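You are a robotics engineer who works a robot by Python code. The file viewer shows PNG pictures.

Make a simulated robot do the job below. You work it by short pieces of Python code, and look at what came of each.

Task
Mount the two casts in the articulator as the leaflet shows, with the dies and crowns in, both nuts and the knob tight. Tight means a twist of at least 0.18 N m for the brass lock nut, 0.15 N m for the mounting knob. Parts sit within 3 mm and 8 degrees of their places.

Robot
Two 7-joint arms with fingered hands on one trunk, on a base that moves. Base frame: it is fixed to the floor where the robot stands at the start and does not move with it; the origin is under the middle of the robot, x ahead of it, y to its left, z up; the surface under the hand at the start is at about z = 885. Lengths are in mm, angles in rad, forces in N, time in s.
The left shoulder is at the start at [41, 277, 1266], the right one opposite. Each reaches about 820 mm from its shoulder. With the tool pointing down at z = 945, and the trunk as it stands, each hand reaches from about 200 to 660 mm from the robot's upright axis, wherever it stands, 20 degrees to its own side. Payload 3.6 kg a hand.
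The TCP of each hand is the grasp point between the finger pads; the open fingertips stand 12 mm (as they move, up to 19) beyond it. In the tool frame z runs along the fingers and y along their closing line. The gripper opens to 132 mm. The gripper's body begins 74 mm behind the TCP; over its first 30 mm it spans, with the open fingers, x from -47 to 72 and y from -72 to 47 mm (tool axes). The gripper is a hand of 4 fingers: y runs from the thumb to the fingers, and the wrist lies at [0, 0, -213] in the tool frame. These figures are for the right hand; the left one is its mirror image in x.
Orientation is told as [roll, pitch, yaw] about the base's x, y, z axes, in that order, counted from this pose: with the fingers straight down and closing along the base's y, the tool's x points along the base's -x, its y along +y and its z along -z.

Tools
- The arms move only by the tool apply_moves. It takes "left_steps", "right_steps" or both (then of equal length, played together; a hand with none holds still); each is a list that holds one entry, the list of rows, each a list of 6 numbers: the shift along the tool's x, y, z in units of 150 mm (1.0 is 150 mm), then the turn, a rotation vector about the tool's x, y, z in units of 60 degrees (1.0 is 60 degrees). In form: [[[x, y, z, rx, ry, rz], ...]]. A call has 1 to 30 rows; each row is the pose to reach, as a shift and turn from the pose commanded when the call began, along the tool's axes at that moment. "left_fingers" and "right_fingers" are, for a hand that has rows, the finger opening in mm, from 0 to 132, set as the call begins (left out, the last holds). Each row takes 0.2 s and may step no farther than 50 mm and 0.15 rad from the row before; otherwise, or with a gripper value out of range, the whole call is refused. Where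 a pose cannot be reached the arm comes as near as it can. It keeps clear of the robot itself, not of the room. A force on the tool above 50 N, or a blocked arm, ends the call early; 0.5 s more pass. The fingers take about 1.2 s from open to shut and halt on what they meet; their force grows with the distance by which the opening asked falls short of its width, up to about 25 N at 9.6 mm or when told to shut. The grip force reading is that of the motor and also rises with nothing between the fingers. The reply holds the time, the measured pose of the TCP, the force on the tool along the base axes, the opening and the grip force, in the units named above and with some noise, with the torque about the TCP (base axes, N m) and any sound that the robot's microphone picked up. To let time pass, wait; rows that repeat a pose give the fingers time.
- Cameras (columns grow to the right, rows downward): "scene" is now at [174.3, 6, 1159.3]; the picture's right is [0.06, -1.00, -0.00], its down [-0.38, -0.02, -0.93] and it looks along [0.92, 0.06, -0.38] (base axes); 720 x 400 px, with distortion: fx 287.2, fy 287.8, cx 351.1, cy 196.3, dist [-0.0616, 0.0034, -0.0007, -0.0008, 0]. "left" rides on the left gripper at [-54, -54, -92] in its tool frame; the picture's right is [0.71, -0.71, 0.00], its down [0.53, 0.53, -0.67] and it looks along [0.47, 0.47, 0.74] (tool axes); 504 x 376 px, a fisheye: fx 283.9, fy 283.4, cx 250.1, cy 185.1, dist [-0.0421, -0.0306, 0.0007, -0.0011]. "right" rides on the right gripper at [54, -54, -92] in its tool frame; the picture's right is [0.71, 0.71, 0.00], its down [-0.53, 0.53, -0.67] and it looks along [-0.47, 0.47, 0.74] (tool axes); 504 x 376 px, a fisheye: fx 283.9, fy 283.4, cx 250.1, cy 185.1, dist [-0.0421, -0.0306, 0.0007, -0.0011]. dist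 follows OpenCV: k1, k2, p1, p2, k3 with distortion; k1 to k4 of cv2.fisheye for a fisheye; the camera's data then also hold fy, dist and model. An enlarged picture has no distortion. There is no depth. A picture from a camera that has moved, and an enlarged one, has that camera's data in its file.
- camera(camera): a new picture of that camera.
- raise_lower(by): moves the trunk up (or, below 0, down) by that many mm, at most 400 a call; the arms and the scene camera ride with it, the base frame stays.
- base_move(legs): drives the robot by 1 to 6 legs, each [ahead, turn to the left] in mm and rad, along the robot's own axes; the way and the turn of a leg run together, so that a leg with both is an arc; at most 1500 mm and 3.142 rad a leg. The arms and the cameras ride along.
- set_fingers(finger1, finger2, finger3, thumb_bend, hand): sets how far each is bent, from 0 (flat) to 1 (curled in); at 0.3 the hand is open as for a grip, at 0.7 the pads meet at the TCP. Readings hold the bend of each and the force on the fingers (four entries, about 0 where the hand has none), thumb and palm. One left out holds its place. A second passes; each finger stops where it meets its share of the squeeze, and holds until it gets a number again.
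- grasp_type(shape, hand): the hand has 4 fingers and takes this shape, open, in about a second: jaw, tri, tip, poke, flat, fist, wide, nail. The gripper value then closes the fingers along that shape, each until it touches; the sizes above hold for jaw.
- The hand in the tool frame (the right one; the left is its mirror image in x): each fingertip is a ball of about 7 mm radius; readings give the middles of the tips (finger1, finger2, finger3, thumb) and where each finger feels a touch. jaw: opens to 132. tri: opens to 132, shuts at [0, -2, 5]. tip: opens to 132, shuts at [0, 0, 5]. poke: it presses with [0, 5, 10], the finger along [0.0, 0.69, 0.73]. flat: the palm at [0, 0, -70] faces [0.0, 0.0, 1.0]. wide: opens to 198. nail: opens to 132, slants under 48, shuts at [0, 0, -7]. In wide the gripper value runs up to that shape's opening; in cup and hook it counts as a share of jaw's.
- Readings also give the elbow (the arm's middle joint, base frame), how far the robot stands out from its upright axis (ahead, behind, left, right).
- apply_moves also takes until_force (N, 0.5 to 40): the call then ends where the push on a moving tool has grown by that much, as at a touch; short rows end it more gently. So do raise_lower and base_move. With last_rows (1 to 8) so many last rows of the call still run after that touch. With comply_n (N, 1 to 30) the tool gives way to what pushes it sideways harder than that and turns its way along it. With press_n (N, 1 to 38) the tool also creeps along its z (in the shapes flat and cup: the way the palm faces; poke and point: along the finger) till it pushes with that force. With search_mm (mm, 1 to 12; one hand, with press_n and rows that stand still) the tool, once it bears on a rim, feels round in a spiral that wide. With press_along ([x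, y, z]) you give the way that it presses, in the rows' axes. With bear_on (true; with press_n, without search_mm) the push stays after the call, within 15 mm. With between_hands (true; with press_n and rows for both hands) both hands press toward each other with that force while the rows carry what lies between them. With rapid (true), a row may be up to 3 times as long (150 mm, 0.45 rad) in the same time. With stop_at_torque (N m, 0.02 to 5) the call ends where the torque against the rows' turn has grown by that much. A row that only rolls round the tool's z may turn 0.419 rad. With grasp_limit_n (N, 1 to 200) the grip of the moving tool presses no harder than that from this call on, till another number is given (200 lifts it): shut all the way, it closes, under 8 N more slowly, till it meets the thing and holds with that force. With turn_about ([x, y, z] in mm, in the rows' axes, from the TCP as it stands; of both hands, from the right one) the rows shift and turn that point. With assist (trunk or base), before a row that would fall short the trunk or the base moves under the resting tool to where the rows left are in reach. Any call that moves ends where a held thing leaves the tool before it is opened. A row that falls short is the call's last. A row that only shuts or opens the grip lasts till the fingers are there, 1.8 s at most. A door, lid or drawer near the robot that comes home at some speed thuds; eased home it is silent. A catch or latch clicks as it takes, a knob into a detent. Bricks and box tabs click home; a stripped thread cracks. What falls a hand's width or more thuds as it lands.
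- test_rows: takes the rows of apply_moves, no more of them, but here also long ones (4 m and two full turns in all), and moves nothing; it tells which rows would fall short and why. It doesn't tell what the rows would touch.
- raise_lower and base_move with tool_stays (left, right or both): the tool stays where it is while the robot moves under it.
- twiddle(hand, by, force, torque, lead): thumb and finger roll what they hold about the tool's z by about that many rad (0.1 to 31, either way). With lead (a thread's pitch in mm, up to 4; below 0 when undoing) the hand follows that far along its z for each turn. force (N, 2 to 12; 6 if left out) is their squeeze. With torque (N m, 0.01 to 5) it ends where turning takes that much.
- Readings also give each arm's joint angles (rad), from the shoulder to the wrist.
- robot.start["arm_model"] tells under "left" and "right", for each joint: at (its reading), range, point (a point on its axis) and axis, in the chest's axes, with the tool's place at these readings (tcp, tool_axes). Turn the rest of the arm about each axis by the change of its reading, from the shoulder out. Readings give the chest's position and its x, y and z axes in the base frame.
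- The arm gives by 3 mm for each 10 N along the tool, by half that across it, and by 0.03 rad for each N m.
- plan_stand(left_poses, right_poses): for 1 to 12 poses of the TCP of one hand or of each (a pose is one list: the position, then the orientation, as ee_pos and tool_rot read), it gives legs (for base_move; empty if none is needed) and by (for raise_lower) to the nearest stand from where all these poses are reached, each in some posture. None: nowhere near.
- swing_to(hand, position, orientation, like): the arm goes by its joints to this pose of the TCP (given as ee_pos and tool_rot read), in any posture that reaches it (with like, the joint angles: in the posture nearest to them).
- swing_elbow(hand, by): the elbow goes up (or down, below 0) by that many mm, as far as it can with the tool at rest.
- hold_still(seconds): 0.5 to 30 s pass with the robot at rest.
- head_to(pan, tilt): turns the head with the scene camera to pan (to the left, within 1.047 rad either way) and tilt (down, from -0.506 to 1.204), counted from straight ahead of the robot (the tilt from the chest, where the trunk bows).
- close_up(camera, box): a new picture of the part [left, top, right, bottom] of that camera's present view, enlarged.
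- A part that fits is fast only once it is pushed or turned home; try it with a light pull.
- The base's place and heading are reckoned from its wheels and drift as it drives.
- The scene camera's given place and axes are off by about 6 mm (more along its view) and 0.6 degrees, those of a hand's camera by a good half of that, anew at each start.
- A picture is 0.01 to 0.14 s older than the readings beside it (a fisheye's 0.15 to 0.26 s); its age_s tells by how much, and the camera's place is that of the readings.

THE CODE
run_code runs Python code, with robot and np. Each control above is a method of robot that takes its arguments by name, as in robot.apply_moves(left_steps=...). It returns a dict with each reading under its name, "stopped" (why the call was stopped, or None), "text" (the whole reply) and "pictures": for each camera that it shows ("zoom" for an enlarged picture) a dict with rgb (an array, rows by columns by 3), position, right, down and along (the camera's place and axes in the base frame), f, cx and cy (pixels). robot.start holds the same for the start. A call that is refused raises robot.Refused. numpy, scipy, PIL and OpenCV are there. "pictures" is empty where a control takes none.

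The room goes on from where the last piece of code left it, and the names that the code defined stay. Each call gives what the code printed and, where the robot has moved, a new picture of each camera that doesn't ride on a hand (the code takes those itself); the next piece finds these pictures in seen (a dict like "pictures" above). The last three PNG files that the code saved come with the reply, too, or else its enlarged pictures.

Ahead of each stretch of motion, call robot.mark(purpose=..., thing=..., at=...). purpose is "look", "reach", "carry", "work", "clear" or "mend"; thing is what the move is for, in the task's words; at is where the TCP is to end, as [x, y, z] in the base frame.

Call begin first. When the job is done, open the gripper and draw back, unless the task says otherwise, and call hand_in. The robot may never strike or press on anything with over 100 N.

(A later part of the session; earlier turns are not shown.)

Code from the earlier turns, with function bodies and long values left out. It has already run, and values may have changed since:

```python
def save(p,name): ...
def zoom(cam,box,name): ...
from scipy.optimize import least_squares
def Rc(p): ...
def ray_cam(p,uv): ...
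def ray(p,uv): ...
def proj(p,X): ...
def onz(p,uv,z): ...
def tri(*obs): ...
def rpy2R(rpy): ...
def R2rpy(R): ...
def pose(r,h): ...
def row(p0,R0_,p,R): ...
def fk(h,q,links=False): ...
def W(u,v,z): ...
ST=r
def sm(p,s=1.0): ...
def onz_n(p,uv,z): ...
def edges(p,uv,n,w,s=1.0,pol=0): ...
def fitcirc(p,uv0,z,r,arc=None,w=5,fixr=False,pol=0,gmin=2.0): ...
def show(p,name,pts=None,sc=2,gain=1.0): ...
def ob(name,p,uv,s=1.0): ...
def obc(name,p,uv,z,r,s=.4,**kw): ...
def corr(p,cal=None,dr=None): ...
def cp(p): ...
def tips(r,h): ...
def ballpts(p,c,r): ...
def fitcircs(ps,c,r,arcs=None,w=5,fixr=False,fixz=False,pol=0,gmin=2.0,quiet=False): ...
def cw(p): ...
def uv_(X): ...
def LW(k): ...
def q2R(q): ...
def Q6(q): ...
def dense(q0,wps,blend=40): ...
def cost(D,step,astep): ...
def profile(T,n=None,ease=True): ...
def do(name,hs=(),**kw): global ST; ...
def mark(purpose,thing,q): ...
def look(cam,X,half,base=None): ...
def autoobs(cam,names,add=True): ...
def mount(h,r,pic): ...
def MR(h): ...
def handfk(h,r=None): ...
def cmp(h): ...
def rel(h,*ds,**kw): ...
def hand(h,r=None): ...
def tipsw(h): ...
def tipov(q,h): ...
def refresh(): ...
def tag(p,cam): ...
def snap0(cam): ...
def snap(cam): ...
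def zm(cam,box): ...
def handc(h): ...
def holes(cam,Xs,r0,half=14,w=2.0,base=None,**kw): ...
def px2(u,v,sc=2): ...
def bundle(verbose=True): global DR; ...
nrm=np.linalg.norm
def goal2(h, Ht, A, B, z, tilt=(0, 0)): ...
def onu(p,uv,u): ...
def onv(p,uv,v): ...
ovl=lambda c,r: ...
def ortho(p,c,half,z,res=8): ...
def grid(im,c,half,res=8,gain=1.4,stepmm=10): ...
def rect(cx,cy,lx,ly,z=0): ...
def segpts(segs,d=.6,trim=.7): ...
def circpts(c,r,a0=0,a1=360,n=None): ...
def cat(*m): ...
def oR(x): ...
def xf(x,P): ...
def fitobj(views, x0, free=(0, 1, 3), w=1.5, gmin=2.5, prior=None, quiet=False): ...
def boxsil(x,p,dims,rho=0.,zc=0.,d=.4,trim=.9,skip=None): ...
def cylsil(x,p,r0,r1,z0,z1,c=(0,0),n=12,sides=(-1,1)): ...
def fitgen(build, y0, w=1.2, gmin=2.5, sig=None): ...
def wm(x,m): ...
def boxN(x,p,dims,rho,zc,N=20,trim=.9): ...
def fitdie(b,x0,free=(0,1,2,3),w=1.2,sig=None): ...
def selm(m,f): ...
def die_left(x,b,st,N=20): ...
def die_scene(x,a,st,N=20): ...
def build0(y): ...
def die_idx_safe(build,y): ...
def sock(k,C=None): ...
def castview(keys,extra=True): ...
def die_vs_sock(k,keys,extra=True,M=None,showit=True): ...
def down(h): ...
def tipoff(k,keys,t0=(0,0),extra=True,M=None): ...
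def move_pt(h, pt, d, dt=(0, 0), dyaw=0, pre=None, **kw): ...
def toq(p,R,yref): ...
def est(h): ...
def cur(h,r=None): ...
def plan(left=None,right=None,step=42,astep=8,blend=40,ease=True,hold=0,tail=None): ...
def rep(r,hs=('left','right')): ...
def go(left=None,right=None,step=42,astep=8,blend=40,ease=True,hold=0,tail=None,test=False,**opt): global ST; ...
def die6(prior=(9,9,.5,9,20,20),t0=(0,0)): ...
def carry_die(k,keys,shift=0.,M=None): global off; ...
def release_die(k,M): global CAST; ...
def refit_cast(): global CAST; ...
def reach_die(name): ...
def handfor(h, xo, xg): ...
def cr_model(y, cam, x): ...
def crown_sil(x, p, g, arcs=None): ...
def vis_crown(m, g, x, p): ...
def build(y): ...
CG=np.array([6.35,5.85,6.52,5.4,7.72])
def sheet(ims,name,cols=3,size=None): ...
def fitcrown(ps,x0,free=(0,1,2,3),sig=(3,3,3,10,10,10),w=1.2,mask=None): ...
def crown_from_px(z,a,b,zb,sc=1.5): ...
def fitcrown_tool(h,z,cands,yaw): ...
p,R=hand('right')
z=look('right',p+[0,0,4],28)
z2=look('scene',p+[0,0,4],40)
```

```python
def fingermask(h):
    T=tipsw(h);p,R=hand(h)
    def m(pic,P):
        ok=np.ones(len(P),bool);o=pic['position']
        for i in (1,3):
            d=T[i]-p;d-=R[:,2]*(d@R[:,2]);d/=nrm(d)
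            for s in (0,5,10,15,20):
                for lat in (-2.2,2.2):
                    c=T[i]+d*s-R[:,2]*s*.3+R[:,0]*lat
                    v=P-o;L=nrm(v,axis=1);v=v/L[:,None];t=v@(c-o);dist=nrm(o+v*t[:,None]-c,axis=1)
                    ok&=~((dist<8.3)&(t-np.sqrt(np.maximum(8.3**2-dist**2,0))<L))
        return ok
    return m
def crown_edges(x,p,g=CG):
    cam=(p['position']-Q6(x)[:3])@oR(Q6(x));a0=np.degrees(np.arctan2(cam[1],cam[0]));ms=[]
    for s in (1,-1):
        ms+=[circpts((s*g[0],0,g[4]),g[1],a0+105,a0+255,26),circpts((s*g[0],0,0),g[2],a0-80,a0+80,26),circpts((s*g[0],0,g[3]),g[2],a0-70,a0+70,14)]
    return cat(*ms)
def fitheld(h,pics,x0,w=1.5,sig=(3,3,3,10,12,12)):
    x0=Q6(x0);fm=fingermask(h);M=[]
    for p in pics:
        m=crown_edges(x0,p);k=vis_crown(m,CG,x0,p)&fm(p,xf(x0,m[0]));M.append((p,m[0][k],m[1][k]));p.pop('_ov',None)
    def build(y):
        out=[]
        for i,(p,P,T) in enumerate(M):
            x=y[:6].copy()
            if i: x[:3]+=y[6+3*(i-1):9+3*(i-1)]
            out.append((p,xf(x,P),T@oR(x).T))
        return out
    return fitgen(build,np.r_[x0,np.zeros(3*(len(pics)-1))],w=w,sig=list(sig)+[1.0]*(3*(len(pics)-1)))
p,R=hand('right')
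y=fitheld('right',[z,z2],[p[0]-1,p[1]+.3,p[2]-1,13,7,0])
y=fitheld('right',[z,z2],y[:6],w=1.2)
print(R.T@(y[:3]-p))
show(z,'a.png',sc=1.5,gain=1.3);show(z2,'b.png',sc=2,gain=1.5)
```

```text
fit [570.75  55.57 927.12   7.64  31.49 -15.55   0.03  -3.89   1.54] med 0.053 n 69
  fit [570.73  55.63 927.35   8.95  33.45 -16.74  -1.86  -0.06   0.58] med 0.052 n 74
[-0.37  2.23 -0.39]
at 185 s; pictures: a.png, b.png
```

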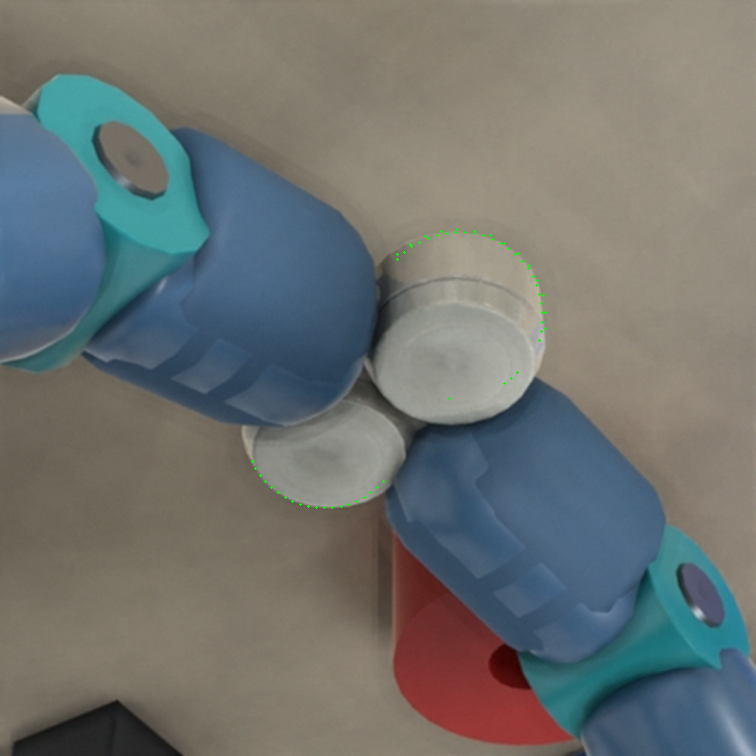

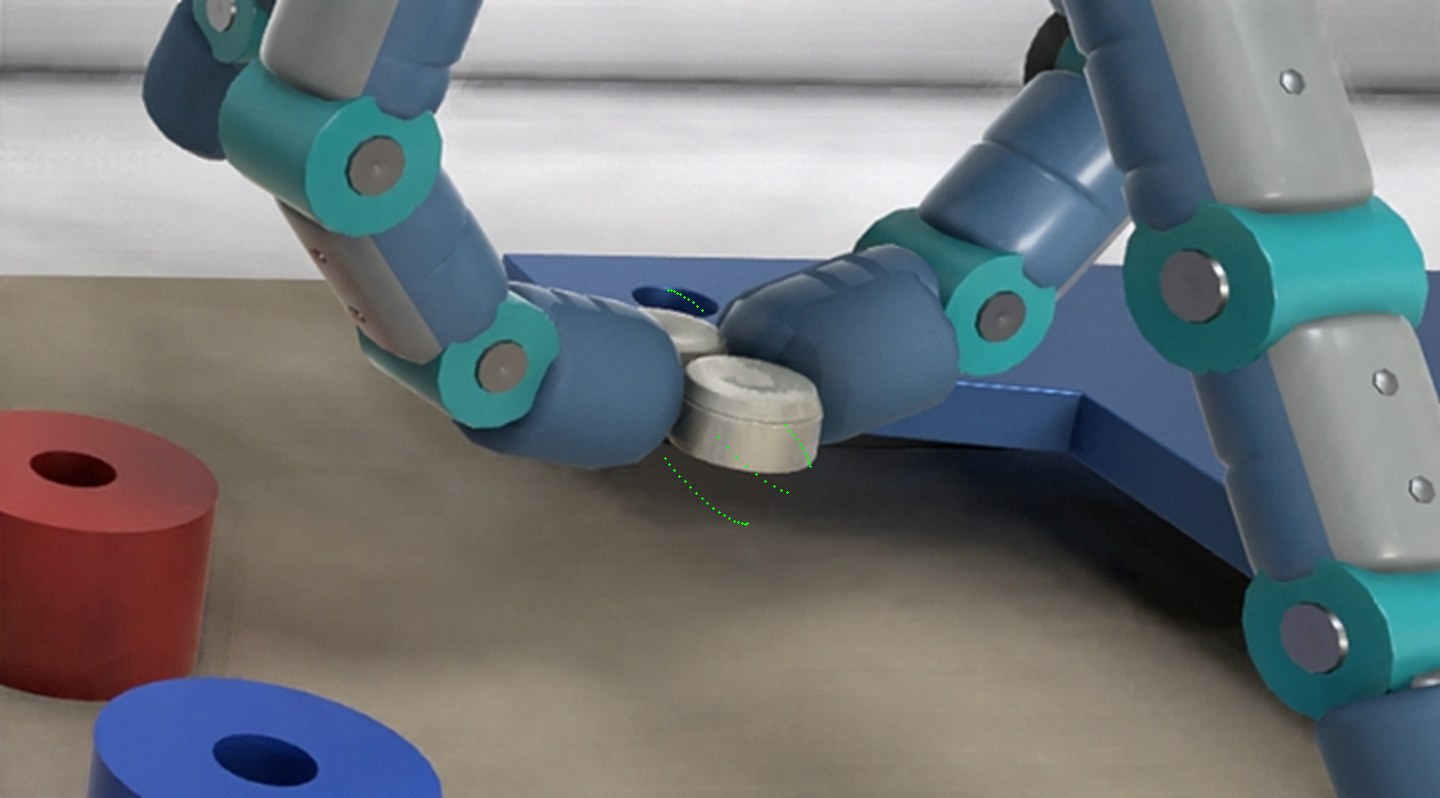

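```python
def icp(obs,x0,sig=(5,5,5,20,20,20),sep=1.0):
    # obs: (picture, scale, model polyline (n,3), picked px)
    pics=[];[pics.append(o[0]) for o in obs if not any(o[0] is q for q in pics)]
    x0=Q6(x0)
    def res(y):
        r_=[]
        for p,sc,M,U in obs:
            i=[k for k,q in enumerate(pics) if q is p][0];x=y[:6].copy()
            if i: x[:3]+=y[6+3*(i-1):9+3*(i-1)]
            uv=proj(p,xf(x,M));U=(np.array(U,float)+.5)/sc-.5;px=p['f']/nrm(x[:3]-p['position'])
            A,B=uv[:-1],uv[1:];d=B-A
            for u in U:
                t=np.clip(((u-A)*d).sum(1)/((d*d).sum(1)+1e-12),0,1);e=nrm(A+t[:,None]*d-u,axis=1);r_.append(e.min()/px/.15)
        return np.r_[r_,(y[:6]-x0)/np.array(sig),y[6:]/sep]
    s=least_squares(res,np.r_[x0,np.zeros(3*(len(pics)-1))],loss='soft_l1');print('  icp',s.x,'med %.2f'%(np.median(abs(s.fun))*.15))
    for p,sc,M,U in obs:
        i=[k for k,q in enumerate(pics) if q is p][0];x=s.x[:6].copy()
        if i: x[:3]+=s.x[6+3*(i-1):9+3*(i-1)]
        p.setdefault('_ov',[]).append(proj(p,xf(x,M)))
    return s.x
ring=lambda c,r,n=48:np.array(c)+r*np.c_[np.cos(np.linspace(0,2*np.pi,n+1)),np.sin(np.linspace(0,2*np.pi,n+1)),np.zeros(n+1)]
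Tn,Sn,Bn=ring((-CG[0],0,CG[4]),CG[1]),ring((-CG[0],0,CG[3]),CG[2]),ring((-CG[0],0,0),CG[2]);Tf_=ring((CG[0],0,CG[4]),CG[1])
z.pop('_ov',None);z2.pop('_ov',None)
y=icp([(z,1.5,Tn,[(373,360),(385,327),(415,308),(455,304),(497,315),(525,338),(535,365),(522,398),(490,419),(455,423),(415,415),(385,393)]),
(z,1.5,Sn,[(385,300),(415,284),(455,280),(497,290),(527,312)]),(z,1.5,Bn,[(385,262),(415,241),(455,233),(497,241),(527,266)]),
(z,1.5,Tf_,[(253,450),(265,478),(295,500),(330,507),(368,499),(395,478),(405,450),(393,415)]),
(z2,2,Tn,[(686,372),(700,359),(730,355),(770,360),(800,374),(815,392),(800,403),(770,404),(730,399),(700,387)]),
(z2,2,Sn,[(686,400),(710,413),(750,422),(790,424),(818,417)]),(z2,2,Bn,[(672,441),(700,460),(740,470),(780,472),(810,464)]),
(z2,2,Tf_,[(645,309),(680,312),(705,322),(718,335),(705,345),(685,346)])],[p[0]-1,p[1]+.3,p[2],13,0,0])
print(R.T@(y[:3]-p))
show(z,'a.png',sc=1.5,gain=1.3);show(z2,'b.png',sc=2,gain=1.5)
```

```text
icp [570.36  54.53 925.88  11.98   0.49   1.23   0.28  -2.05   1.52] med 0.11
[0.24 1.24 1.08]
at 185 s; pictures: a.png, b.png
```

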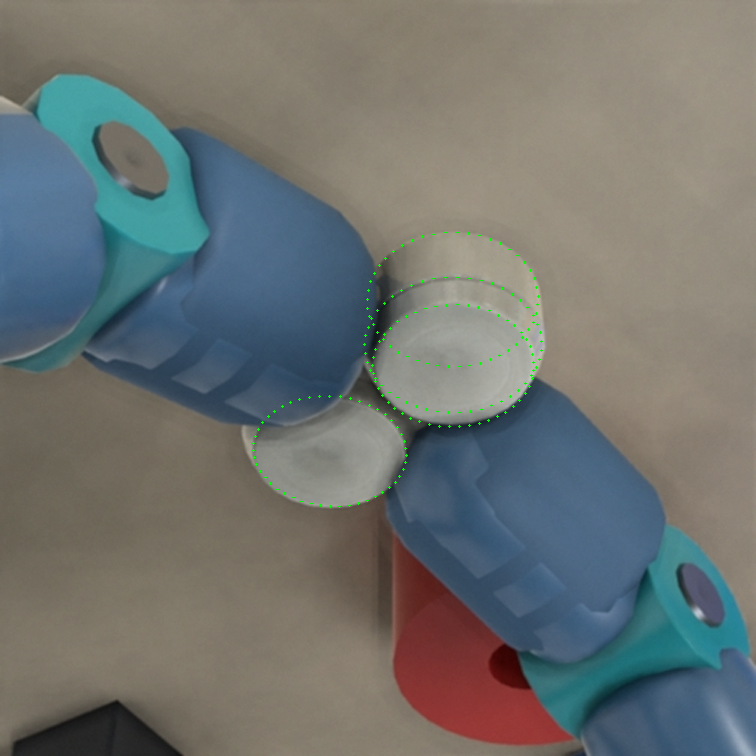

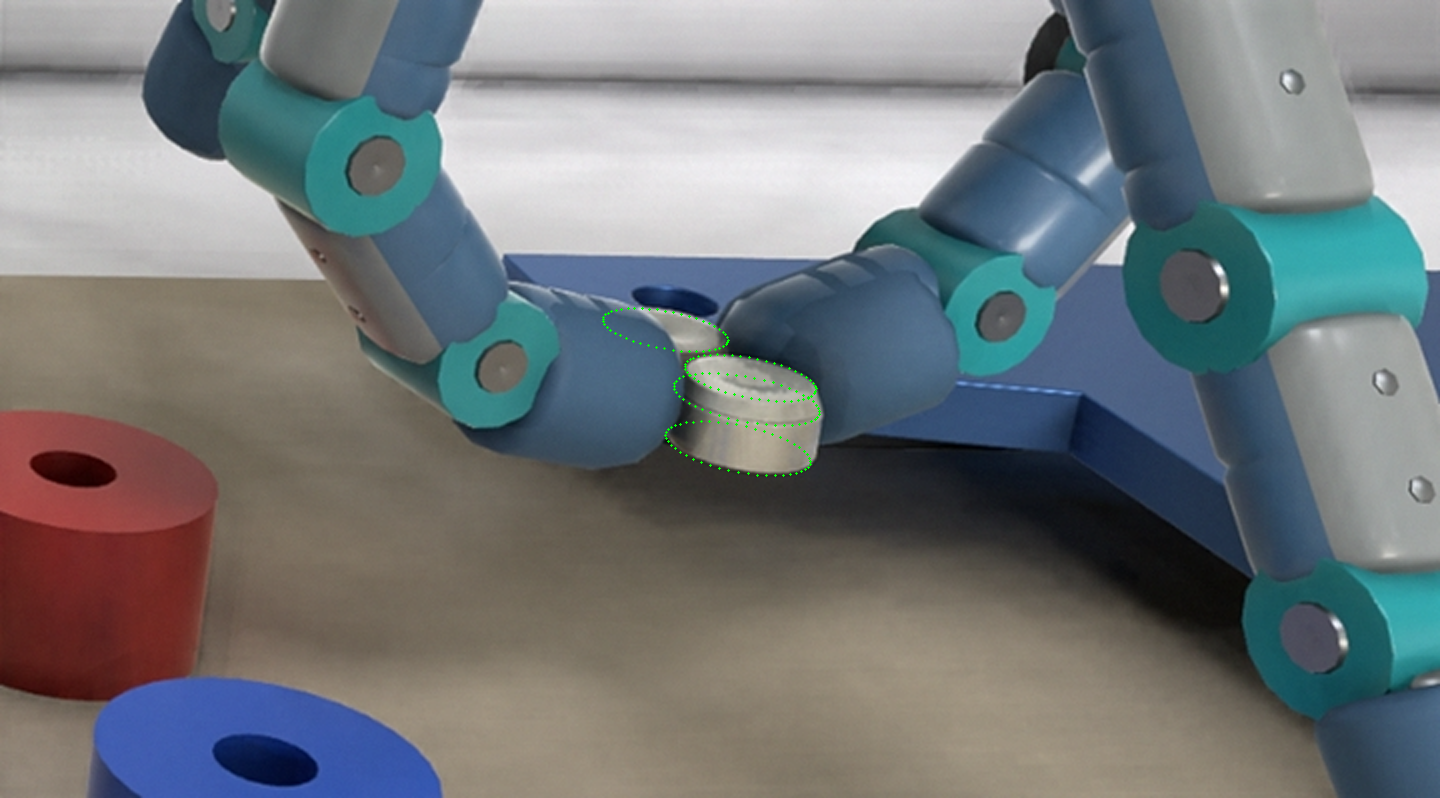

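```python
def onplane(pic,uv,p0,n):
    a=onz(pic,uv,900.);o=pic['position'];d=a-o;return o+d*((p0-o)@n)/(d@n)
off=y[6:9]
for nm,uv,e in (('f2',(503,367),(503,428)),('th',(1000,317),(995,375)),('f2mid',(375,165),(372,235))):
    A=onplane(z2,np.array(uv)/2,p+off+R[:,0]*9.5,R[:,0]);B=onplane(z2,np.array(e)/2,p+off+R[:,0]*8.5,R[:,0]);print(nm,R.T@(A-p-off),R.T@(B-p-off))
CRT=R.T@(y[:3]-p)
go(right=[(520,80,975,5,0,0),(478,150,985,0,0,0),(478,246,978,0,0,0),(545.7,245.3,962,0.8,0,0)],test=True)
```

```text
f2 [  9.5   32.25 -11.83] [ 8.5  30.35 -4.68]
th [  9.5  -24.09 -12.5 ] [  8.5  -25.97  -5.53]
f2mid [  9.5   49.52 -34.05] [  8.5   48.02 -26.44]
rows 9 every row is in reach
at 185 s; pictures: scene
```

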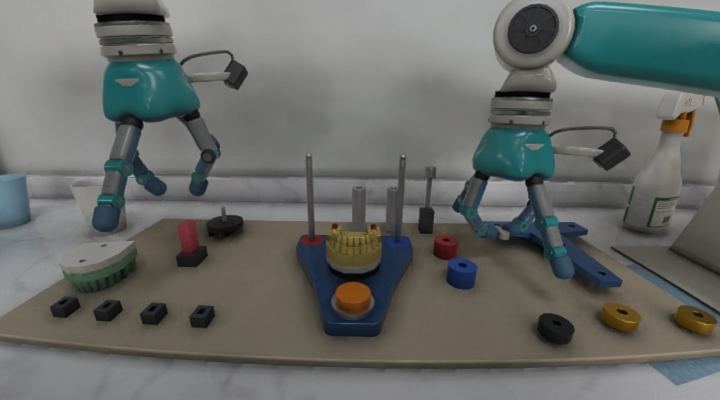

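```python
mark('carry','crown pair',(545.9,245.1,944))
r=go(right=[(520,80,975,5,0,0),(476,150,985,0,0,0),(476,240,978,0,0,0),(545.9,245.1,961,0.8,0,0)],step=32,hold=2)
print(ST['right_fingertips'],ST['right_finger forces'])
p,R=hand('right')
z=look('right',(545.7,246.3,953),28);z2=look('scene',(545.7,246.3,953),30);z3=look('left',(545.7,246.3,953),30)
S4=np.array([[539.4,203.8,947.8],[552,203.7,947.8],[539.4,246.4,947.8],[552,246.3,947.8]])
pts=np.concatenate([ring(s,2.1,16) for s in S4[2:]]+[xf(np.r_[p+R@CRT,cur('right')[3]-1,0,0],m) for m in (Tn,Bn,Tf_)])
show(z,'a.png',pts,sc=1.5,gain=1.3);show(z2,'b.png',pts,sc=2,gain=1.5);show(z3,'c.png',pts,sc=1.5,gain=1.3)
```

```text
> right_mean force: [-0.13, 0.31, -0.1]
  > right_touch: [-, [-0.1, 6.0, -1.5], -, [-1.1, -5.6, -0.7]]
right t=187.3 [546.14 243.44 959.79   0.56  -0.18  -0.07] est-cmd [ 0.24 -1.66 -1.21 -0.24 -0.18 -0.07] F [ 0.25  0.68 -0.6 ] T [0.003, 0.031, -0.01] open 7.6 grip 2.4 [0.0, 2.2, 0.0, 0.1, 2.1, 0.0] j [1.339, 1.492, -1.653, -0.248]
[[87.9, 0.8, -1.5], [0.0, 10.9, -7.8], [-87.1, -0.1, -2.9], [-0.2, -11.5, -6.6]] [0.0, 2.2, 0.0, 0.1, 2.1, 0.0]
at 187 s; pictures: scene, a.png, b.png, c.png
```

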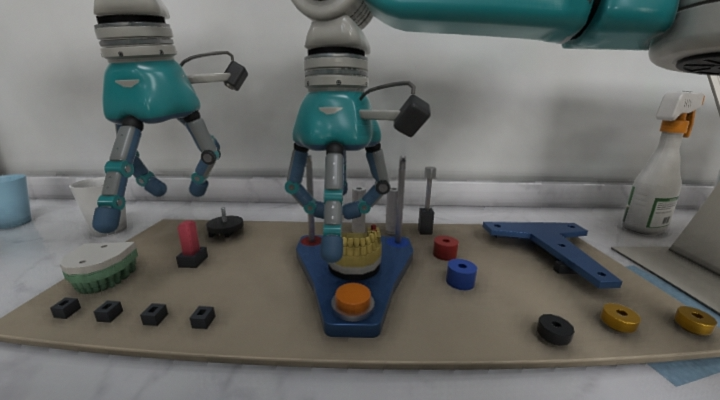

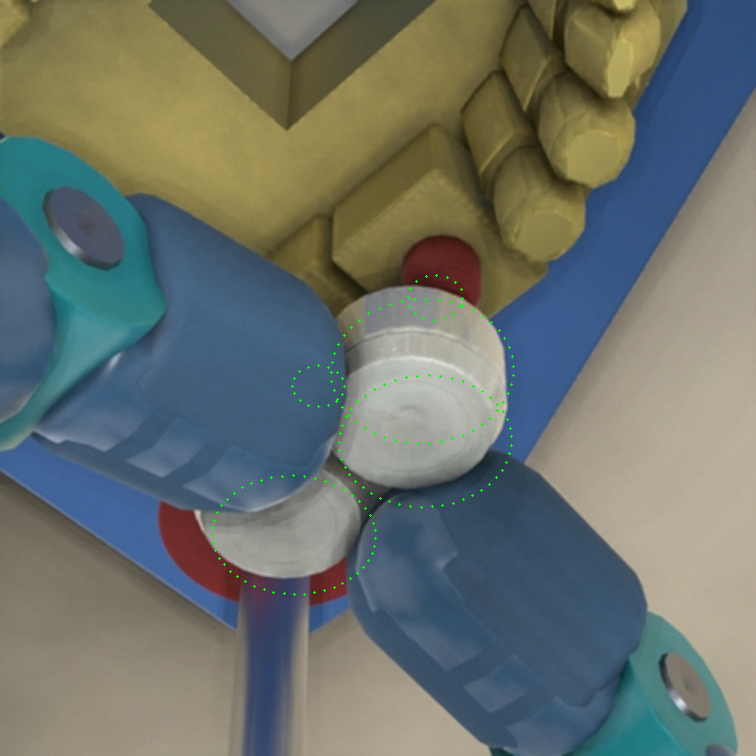

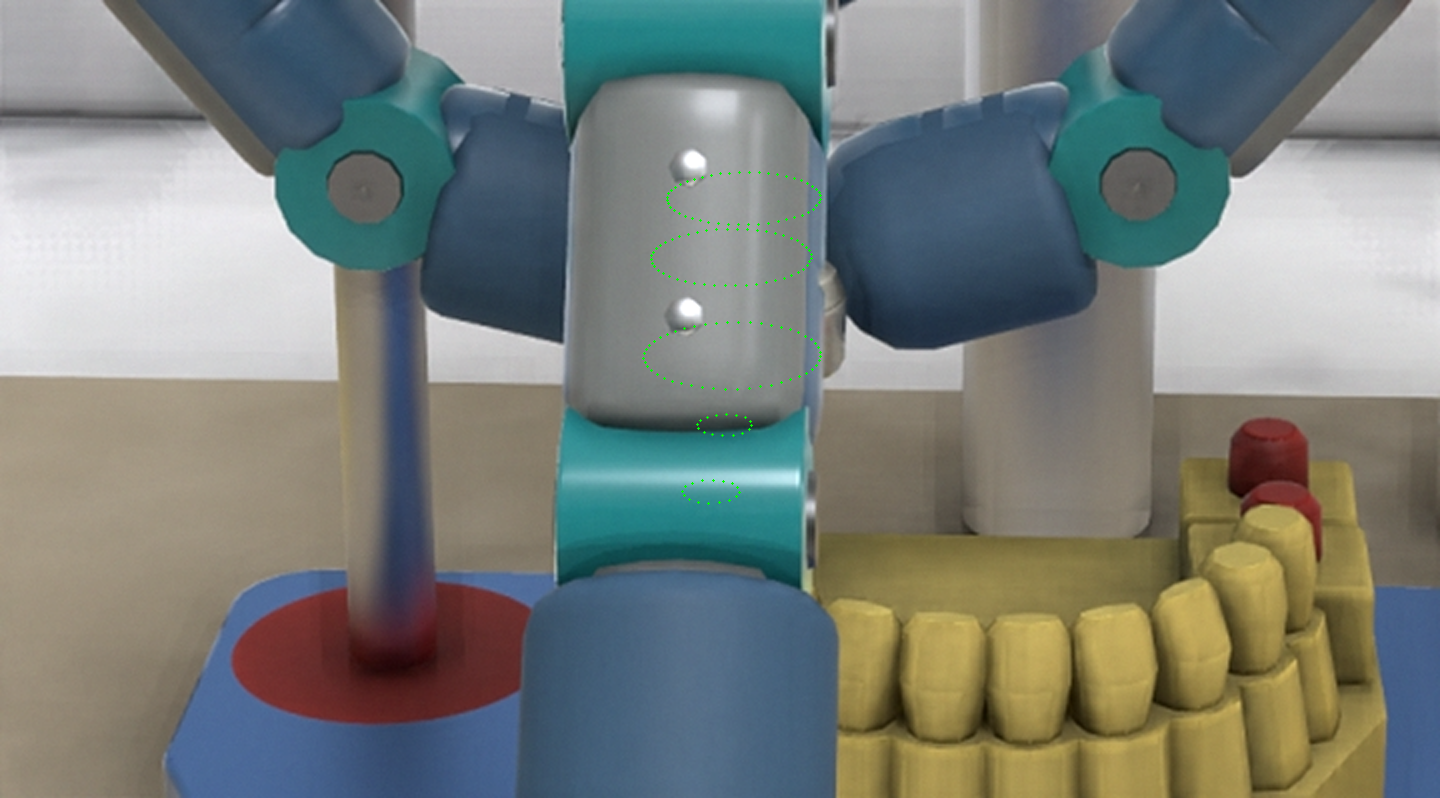

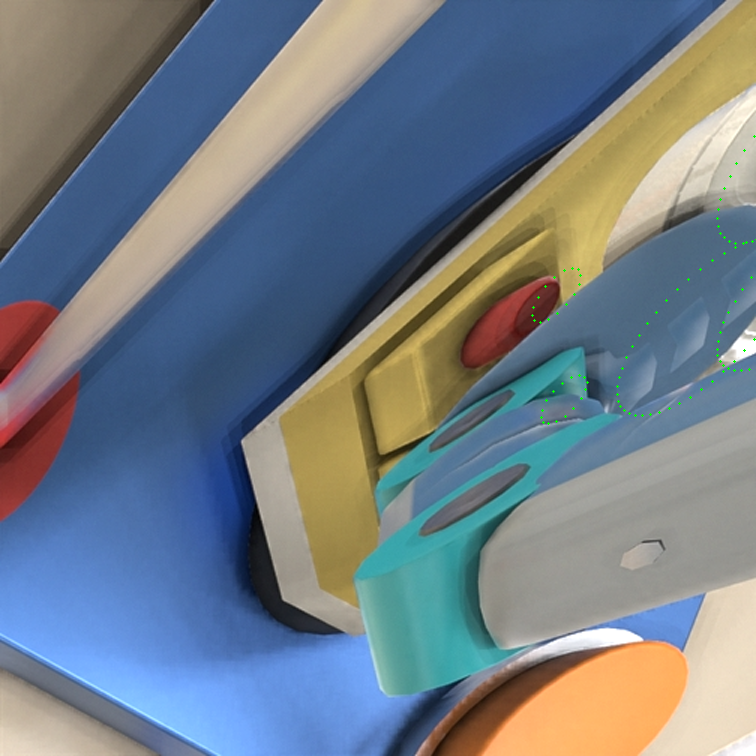

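```python
zw=look('right',(540,222,942),40)
z=look('right',(545.7,246.3,955),20)
show(zw,'b.png',np.concatenate([ring(s,2.1,16) for s in S4]),sc=2,gain=1.3);show(z,'a.png',sc=2,gain=1.2)
```

```text
at 187 s; pictures: b.png, a.png
```

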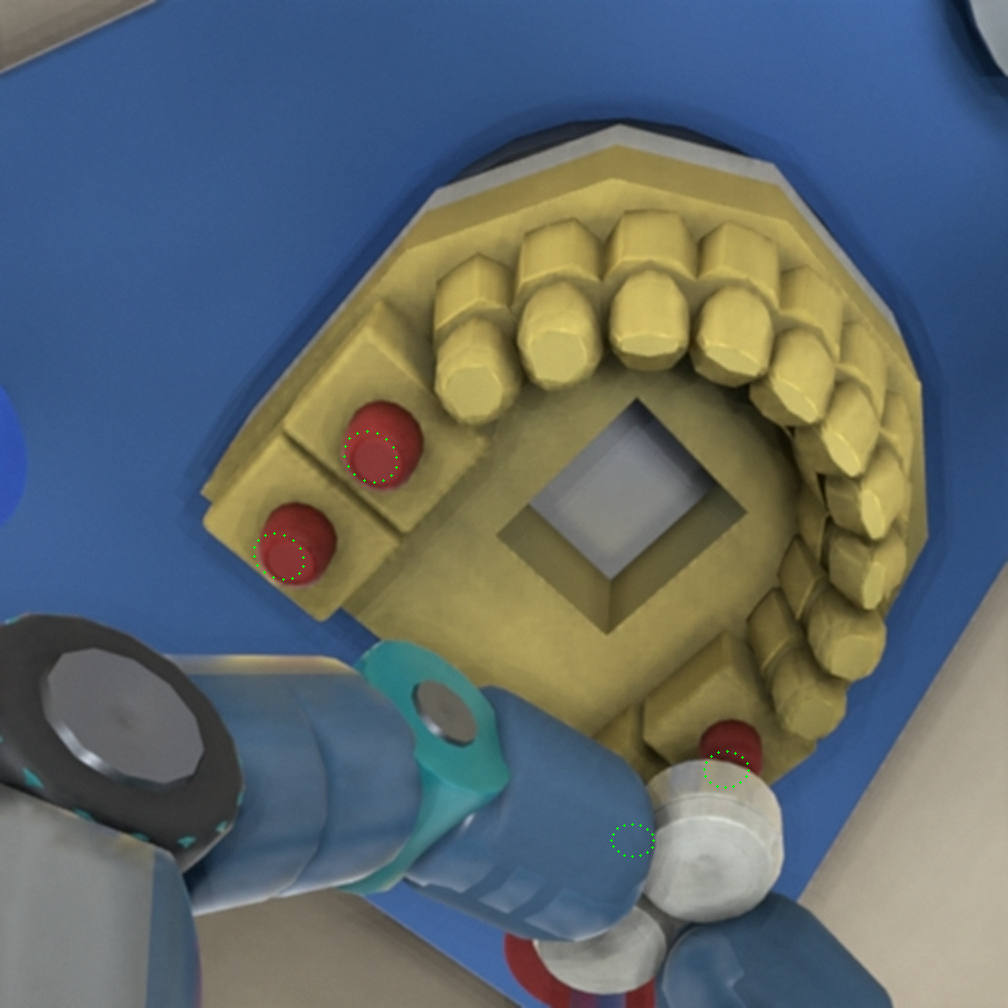

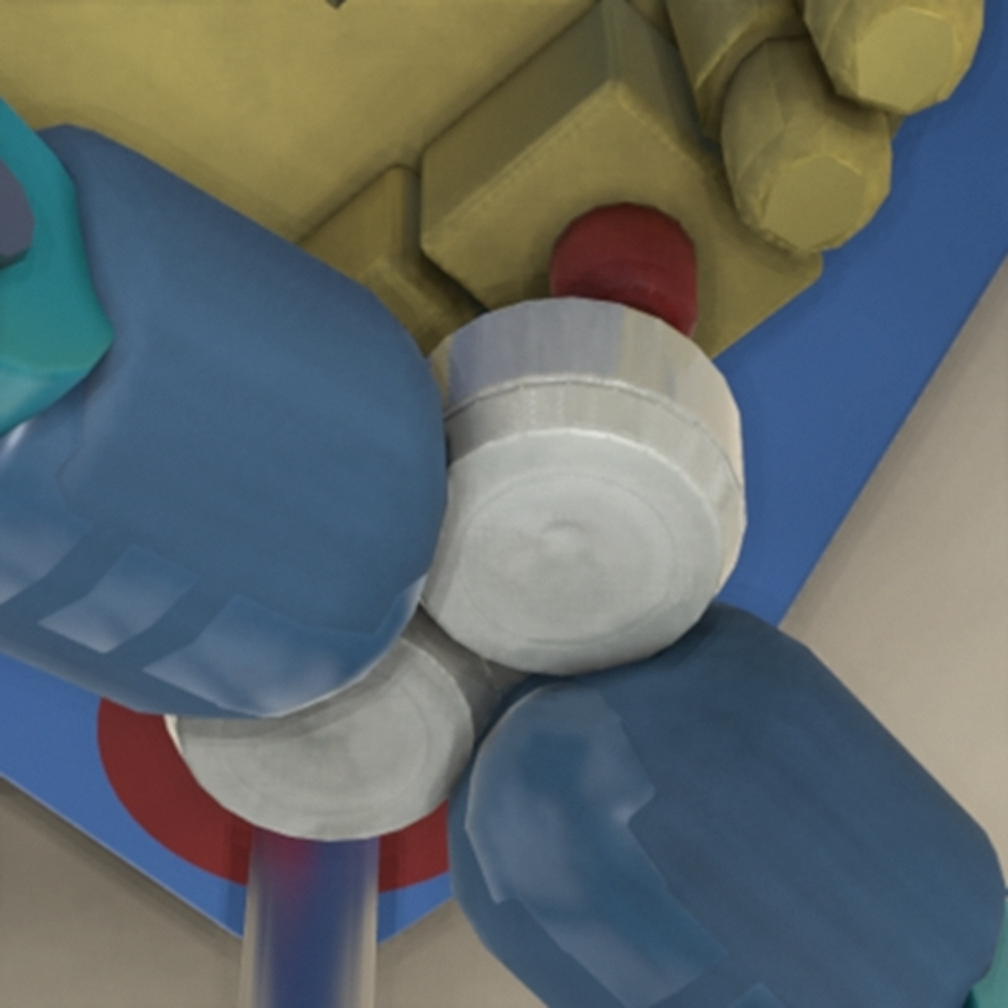

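```python
p,R=hand('right');z.pop('_ov',None);zw.pop('_ov',None)
y=icp([(z,2,Tn,[(450,465),(490,440),(545,428),(600,431),(660,455),(705,497),(722,545),(712,600),(665,652),(620,670),(550,673),(490,658),(440,622)]),
(z,2,Sn,[(447,413),(500,387),(565,378),(620,387),(680,418),(725,465)]),(z,2,Bn,[(440,345),(490,311),(555,297),(610,303),(670,325),(720,370)]),
(z,2,Tf_,[(185,755),(225,803),(275,830),(330,840),(385,835),(440,803),(470,750),(468,705),(445,665)])],[*(p+R@CRT),0,0,0],sig=(2,2,2,5,5,5))
print('in tool',R.T@(y[:3]-p))
# stumps
for s,uv in ((S4[0],(374,456)),(S4[1],(285,555))):
    print(onz(zw,np.array(uv)/2,947.8)-s)
f=fitcirc(z,np.array([539.2,246.2,942.7]),942.7,3.1,arc=[(-60,70)],w=8,fixr=True);print(f)
M=segpts(rect(0,0,18.6,14.8)) if False else None
for uv in ((637,398),(748,512),(607,635),(497,536)): print(onz(zw,np.array(uv)/2,934.87))
print('scene edge',onu(z2,np.array((846,340))/2,539.4),onu(z2,np.array((826,377))/2,537.0))
show(z,'a.png',sc=2,gain=1.2)
```

```text
icp [546.83 244.69 956.4   -0.31   3.64   0.17] med 0.03
in tool [-0.7   1.26  3.39]
[-0.25  0.23  0.  ]
[-0.51  0.36  0.  ]
{'c': array([539.6 , 246.41, 942.7 ]), 'r': np.float64(3.1), 'uv': array([302.47, 125.97]), 'med': np.float64(0.25648286739267395), 'n': np.int64(39)}
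[524.18 218.68 934.87]
[524.16 233.34 934.87]
[542.86 233.23 934.87]
[542.81 218.66 934.87]
scene edge [539.4  236.22 960.01] [537.   237.58 958.05]
at 187 s; pictures: a.png
```

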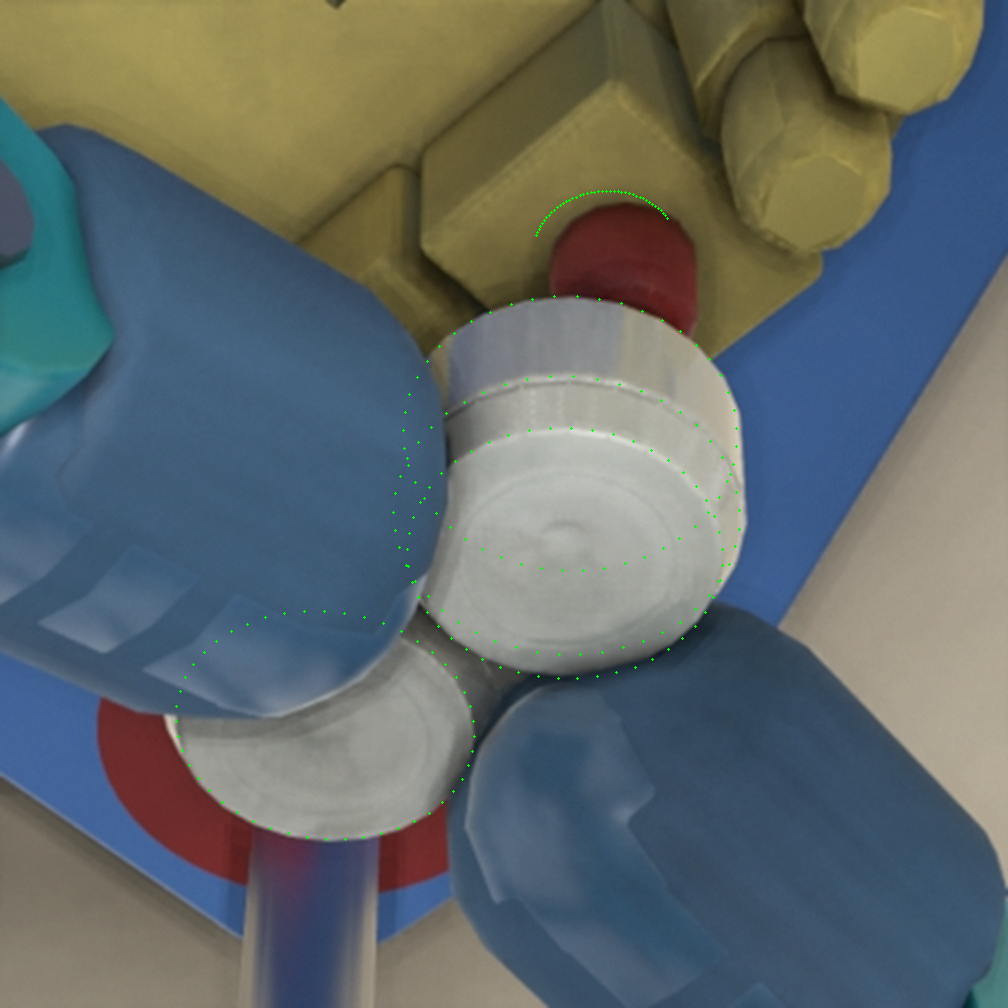

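```python
Y0=y.copy();P0,R0=hand('right')
r=rel('right',(-0.4,3.1,-6.5),hold=2,step=8)
print(ST['right_fingertips'],ST['right_finger forces'])
p,R=hand('right')
zw=look('right',(540,222,942),40);z=look('right',(545.7,246.3,952),20);z2=look('scene',(545.7,246.3,950),30)
x0=Y0.copy();x0[:3]=p+R@(R0.T@(Y0[:3]-P0))
y=fitheld('right',[z],x0,w=1.0,sig=(1,1,1,3,3,3));print('in tool',R.T@(y[:3]-p))
show(zw,'b.png',np.concatenate([ring(s,2.1,16) for s in S4]),sc=2,gain=1.3);show(z,'a.png',sc=2,gain=1.2);show(z2,'c.png',np.concatenate([ring(s,6.5,36) for s in S4[2:]]),sc=2,gain=1.5)
```

```text
> right_mean force: [0.32, -0.05, -0.27]
  > right_touch: [-, [0.1, 5.6, -1.2], -, [-1.2, -5.2, -1.3]]
right t=188.0 [546.21 247.08 952.36   0.52  -0.24  -0.11] est-cmd [ 0.71 -1.12 -2.14 -0.28 -0.24 -0.11] F [-0.05  0.19 -0.6 ] T [0.015, 0.024, 0.0] open 7.6 grip 3.1 [0.1, 2.2, 0.0, 0.1, 1.9, 0.1] j [1.328, 1.48, -1.644, -0.246]
[[87.9, 0.8, -1.5], [0.0, 10.9, -7.8], [-87.1, -0.1, -2.9], [-0.2, -11.5, -6.6]] [0.1, 2.2, 0.0, 0.1, 1.9, 0.1]
  fit [546.82 248.27 949.19  -0.76   5.09  -0.1 ] med 0.025 n 53
in tool [-0.62  1.2   3.16]
at 188 s; pictures: scene, b.png, a.png, c.png
```

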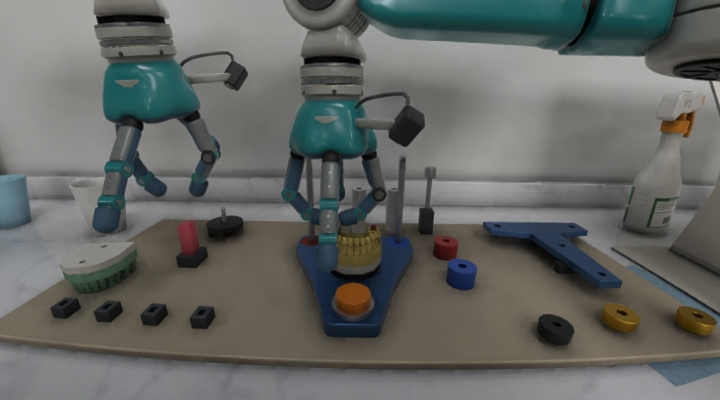

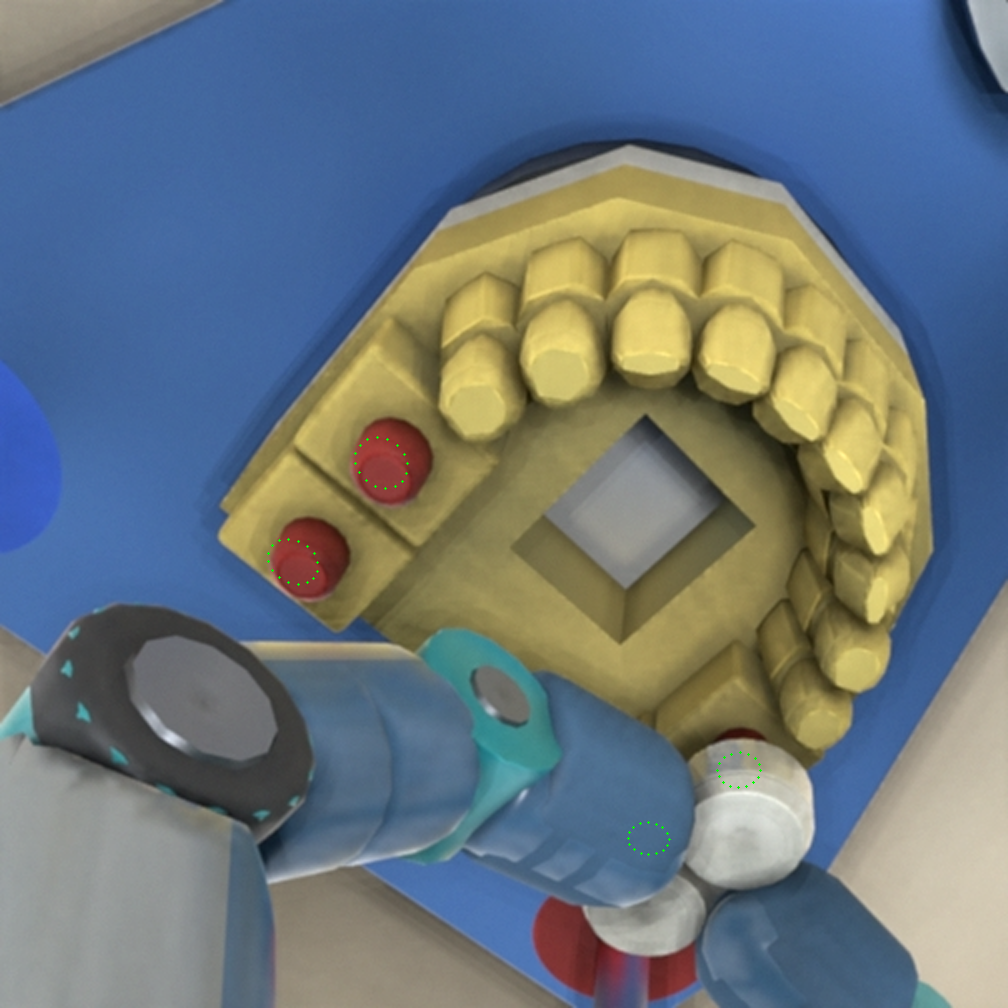

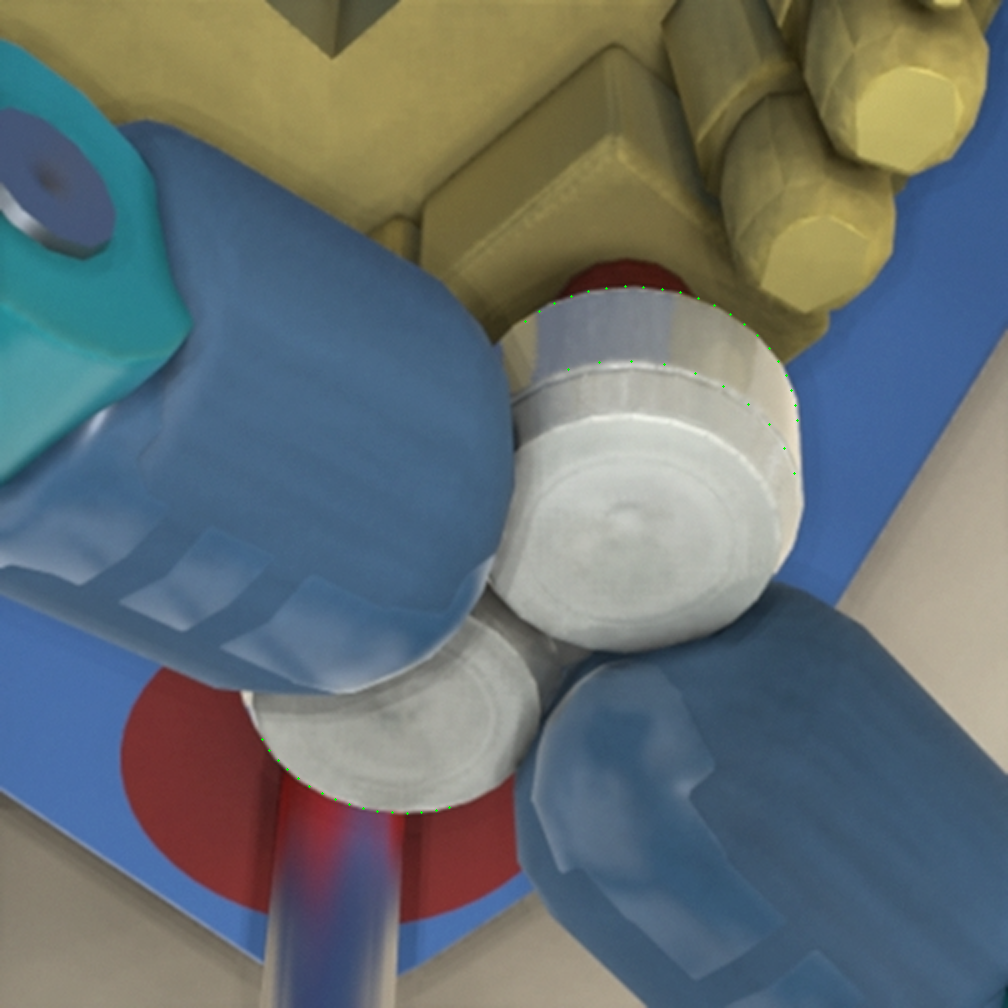

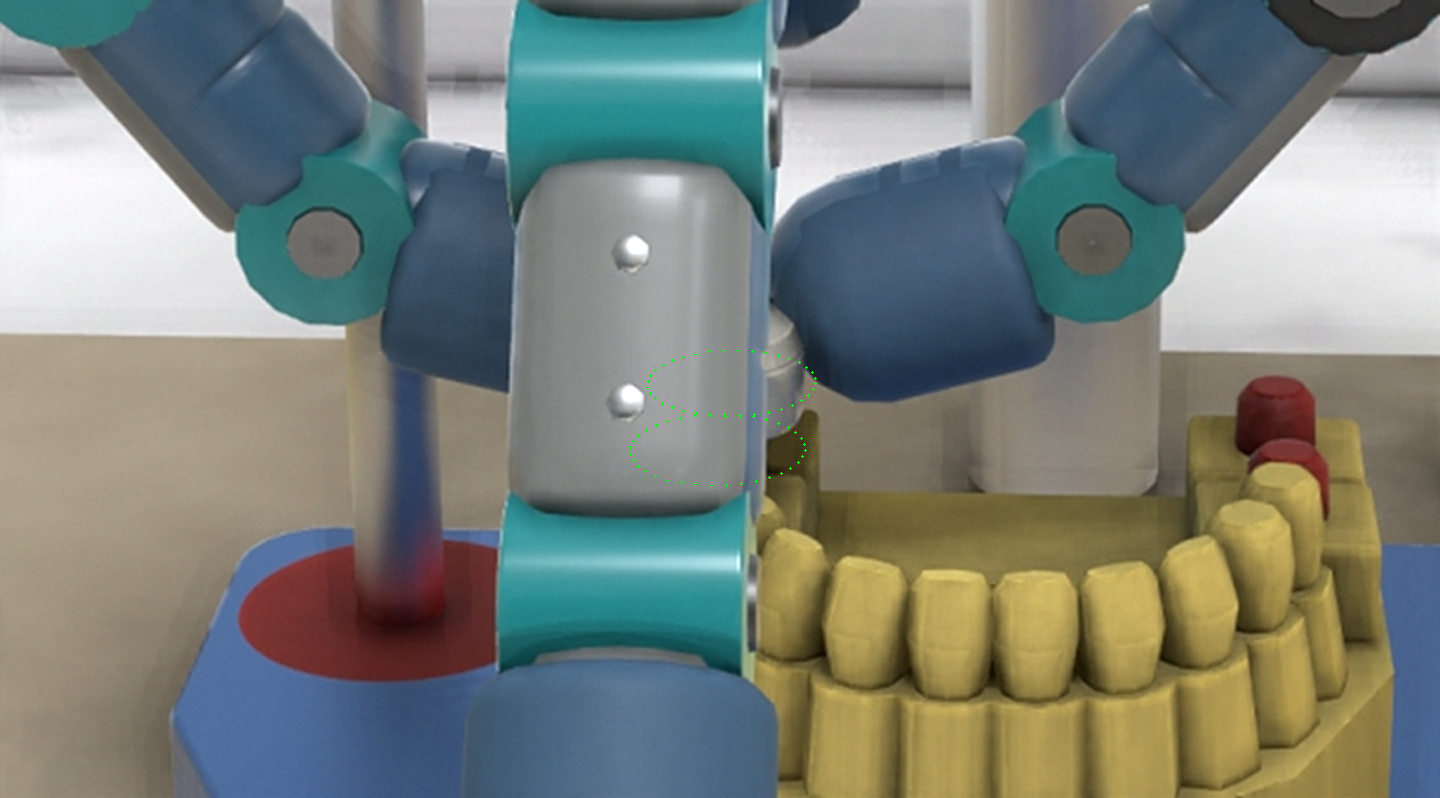

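```python
r=rel('right',(0,0,-10.5),step=2.2,until_force=1.5)
print(ST['right_fingertips'],ST['right_finger forces'])
p,R=hand('right')
z=look('right',(545.7,246.3,947),20);z2=look('scene',(545.7,246.3,950),30)
x0=y.copy();x0[:3]=p+R@np.array([-0.62,1.2,3.16])
y=fitheld('right',[z],x0,w=1.5,sig=(1,1,1,3,3,3));print('in tool',R.T@(y[:3]-p))
show(z,'a.png',sc=2,gain=1.2);show(z2,'c.png',np.concatenate([ring(s+[0,0,dz],6.5,36) for s in S4[2:3] for dz in (-5.1,0.3)]),sc=2,gain=1.5)
```

```text
STOPPED: stopped in row 7 (right hand): the force on the tool changed by as much as was asked; the commanded pose now lies on the row's line, as far along as the tool got
  > right_touch: [-, [-0.1, 6.2, -0.8], -, [-1.4, -6.0, -1.6]]
right t=189.9 [544.97 248.48 945.63   0.55  -0.15  -0.15] est-cmd [-0.53  0.28  1.63 -0.25 -0.15 -0.15] F [ 0.54 -1.41  1.  ] T [-0.01, -0.002, -0.02] open 7.7 grip 2.7 [0.1, 2.1, 0.0, 0.1, 3.3, 0.0] j [1.328, 1.471, -1.634, -0.244]
[[87.9, 0.8, -1.5], [0.2, 9.6, -7.1], [-87.1, -0.1, -2.9], [-0.2, -11.5, -6.6]] [0.1, 2.1, 0.0, 0.1, 3.3, 0.0]
  fit [545.7  249.63 942.54  -1.95   3.54  -2.64] med 0.026 n 45
in tool [-0.74  1.15  3.08]
at 190 s; pictures: scene, a.png, c.png
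```

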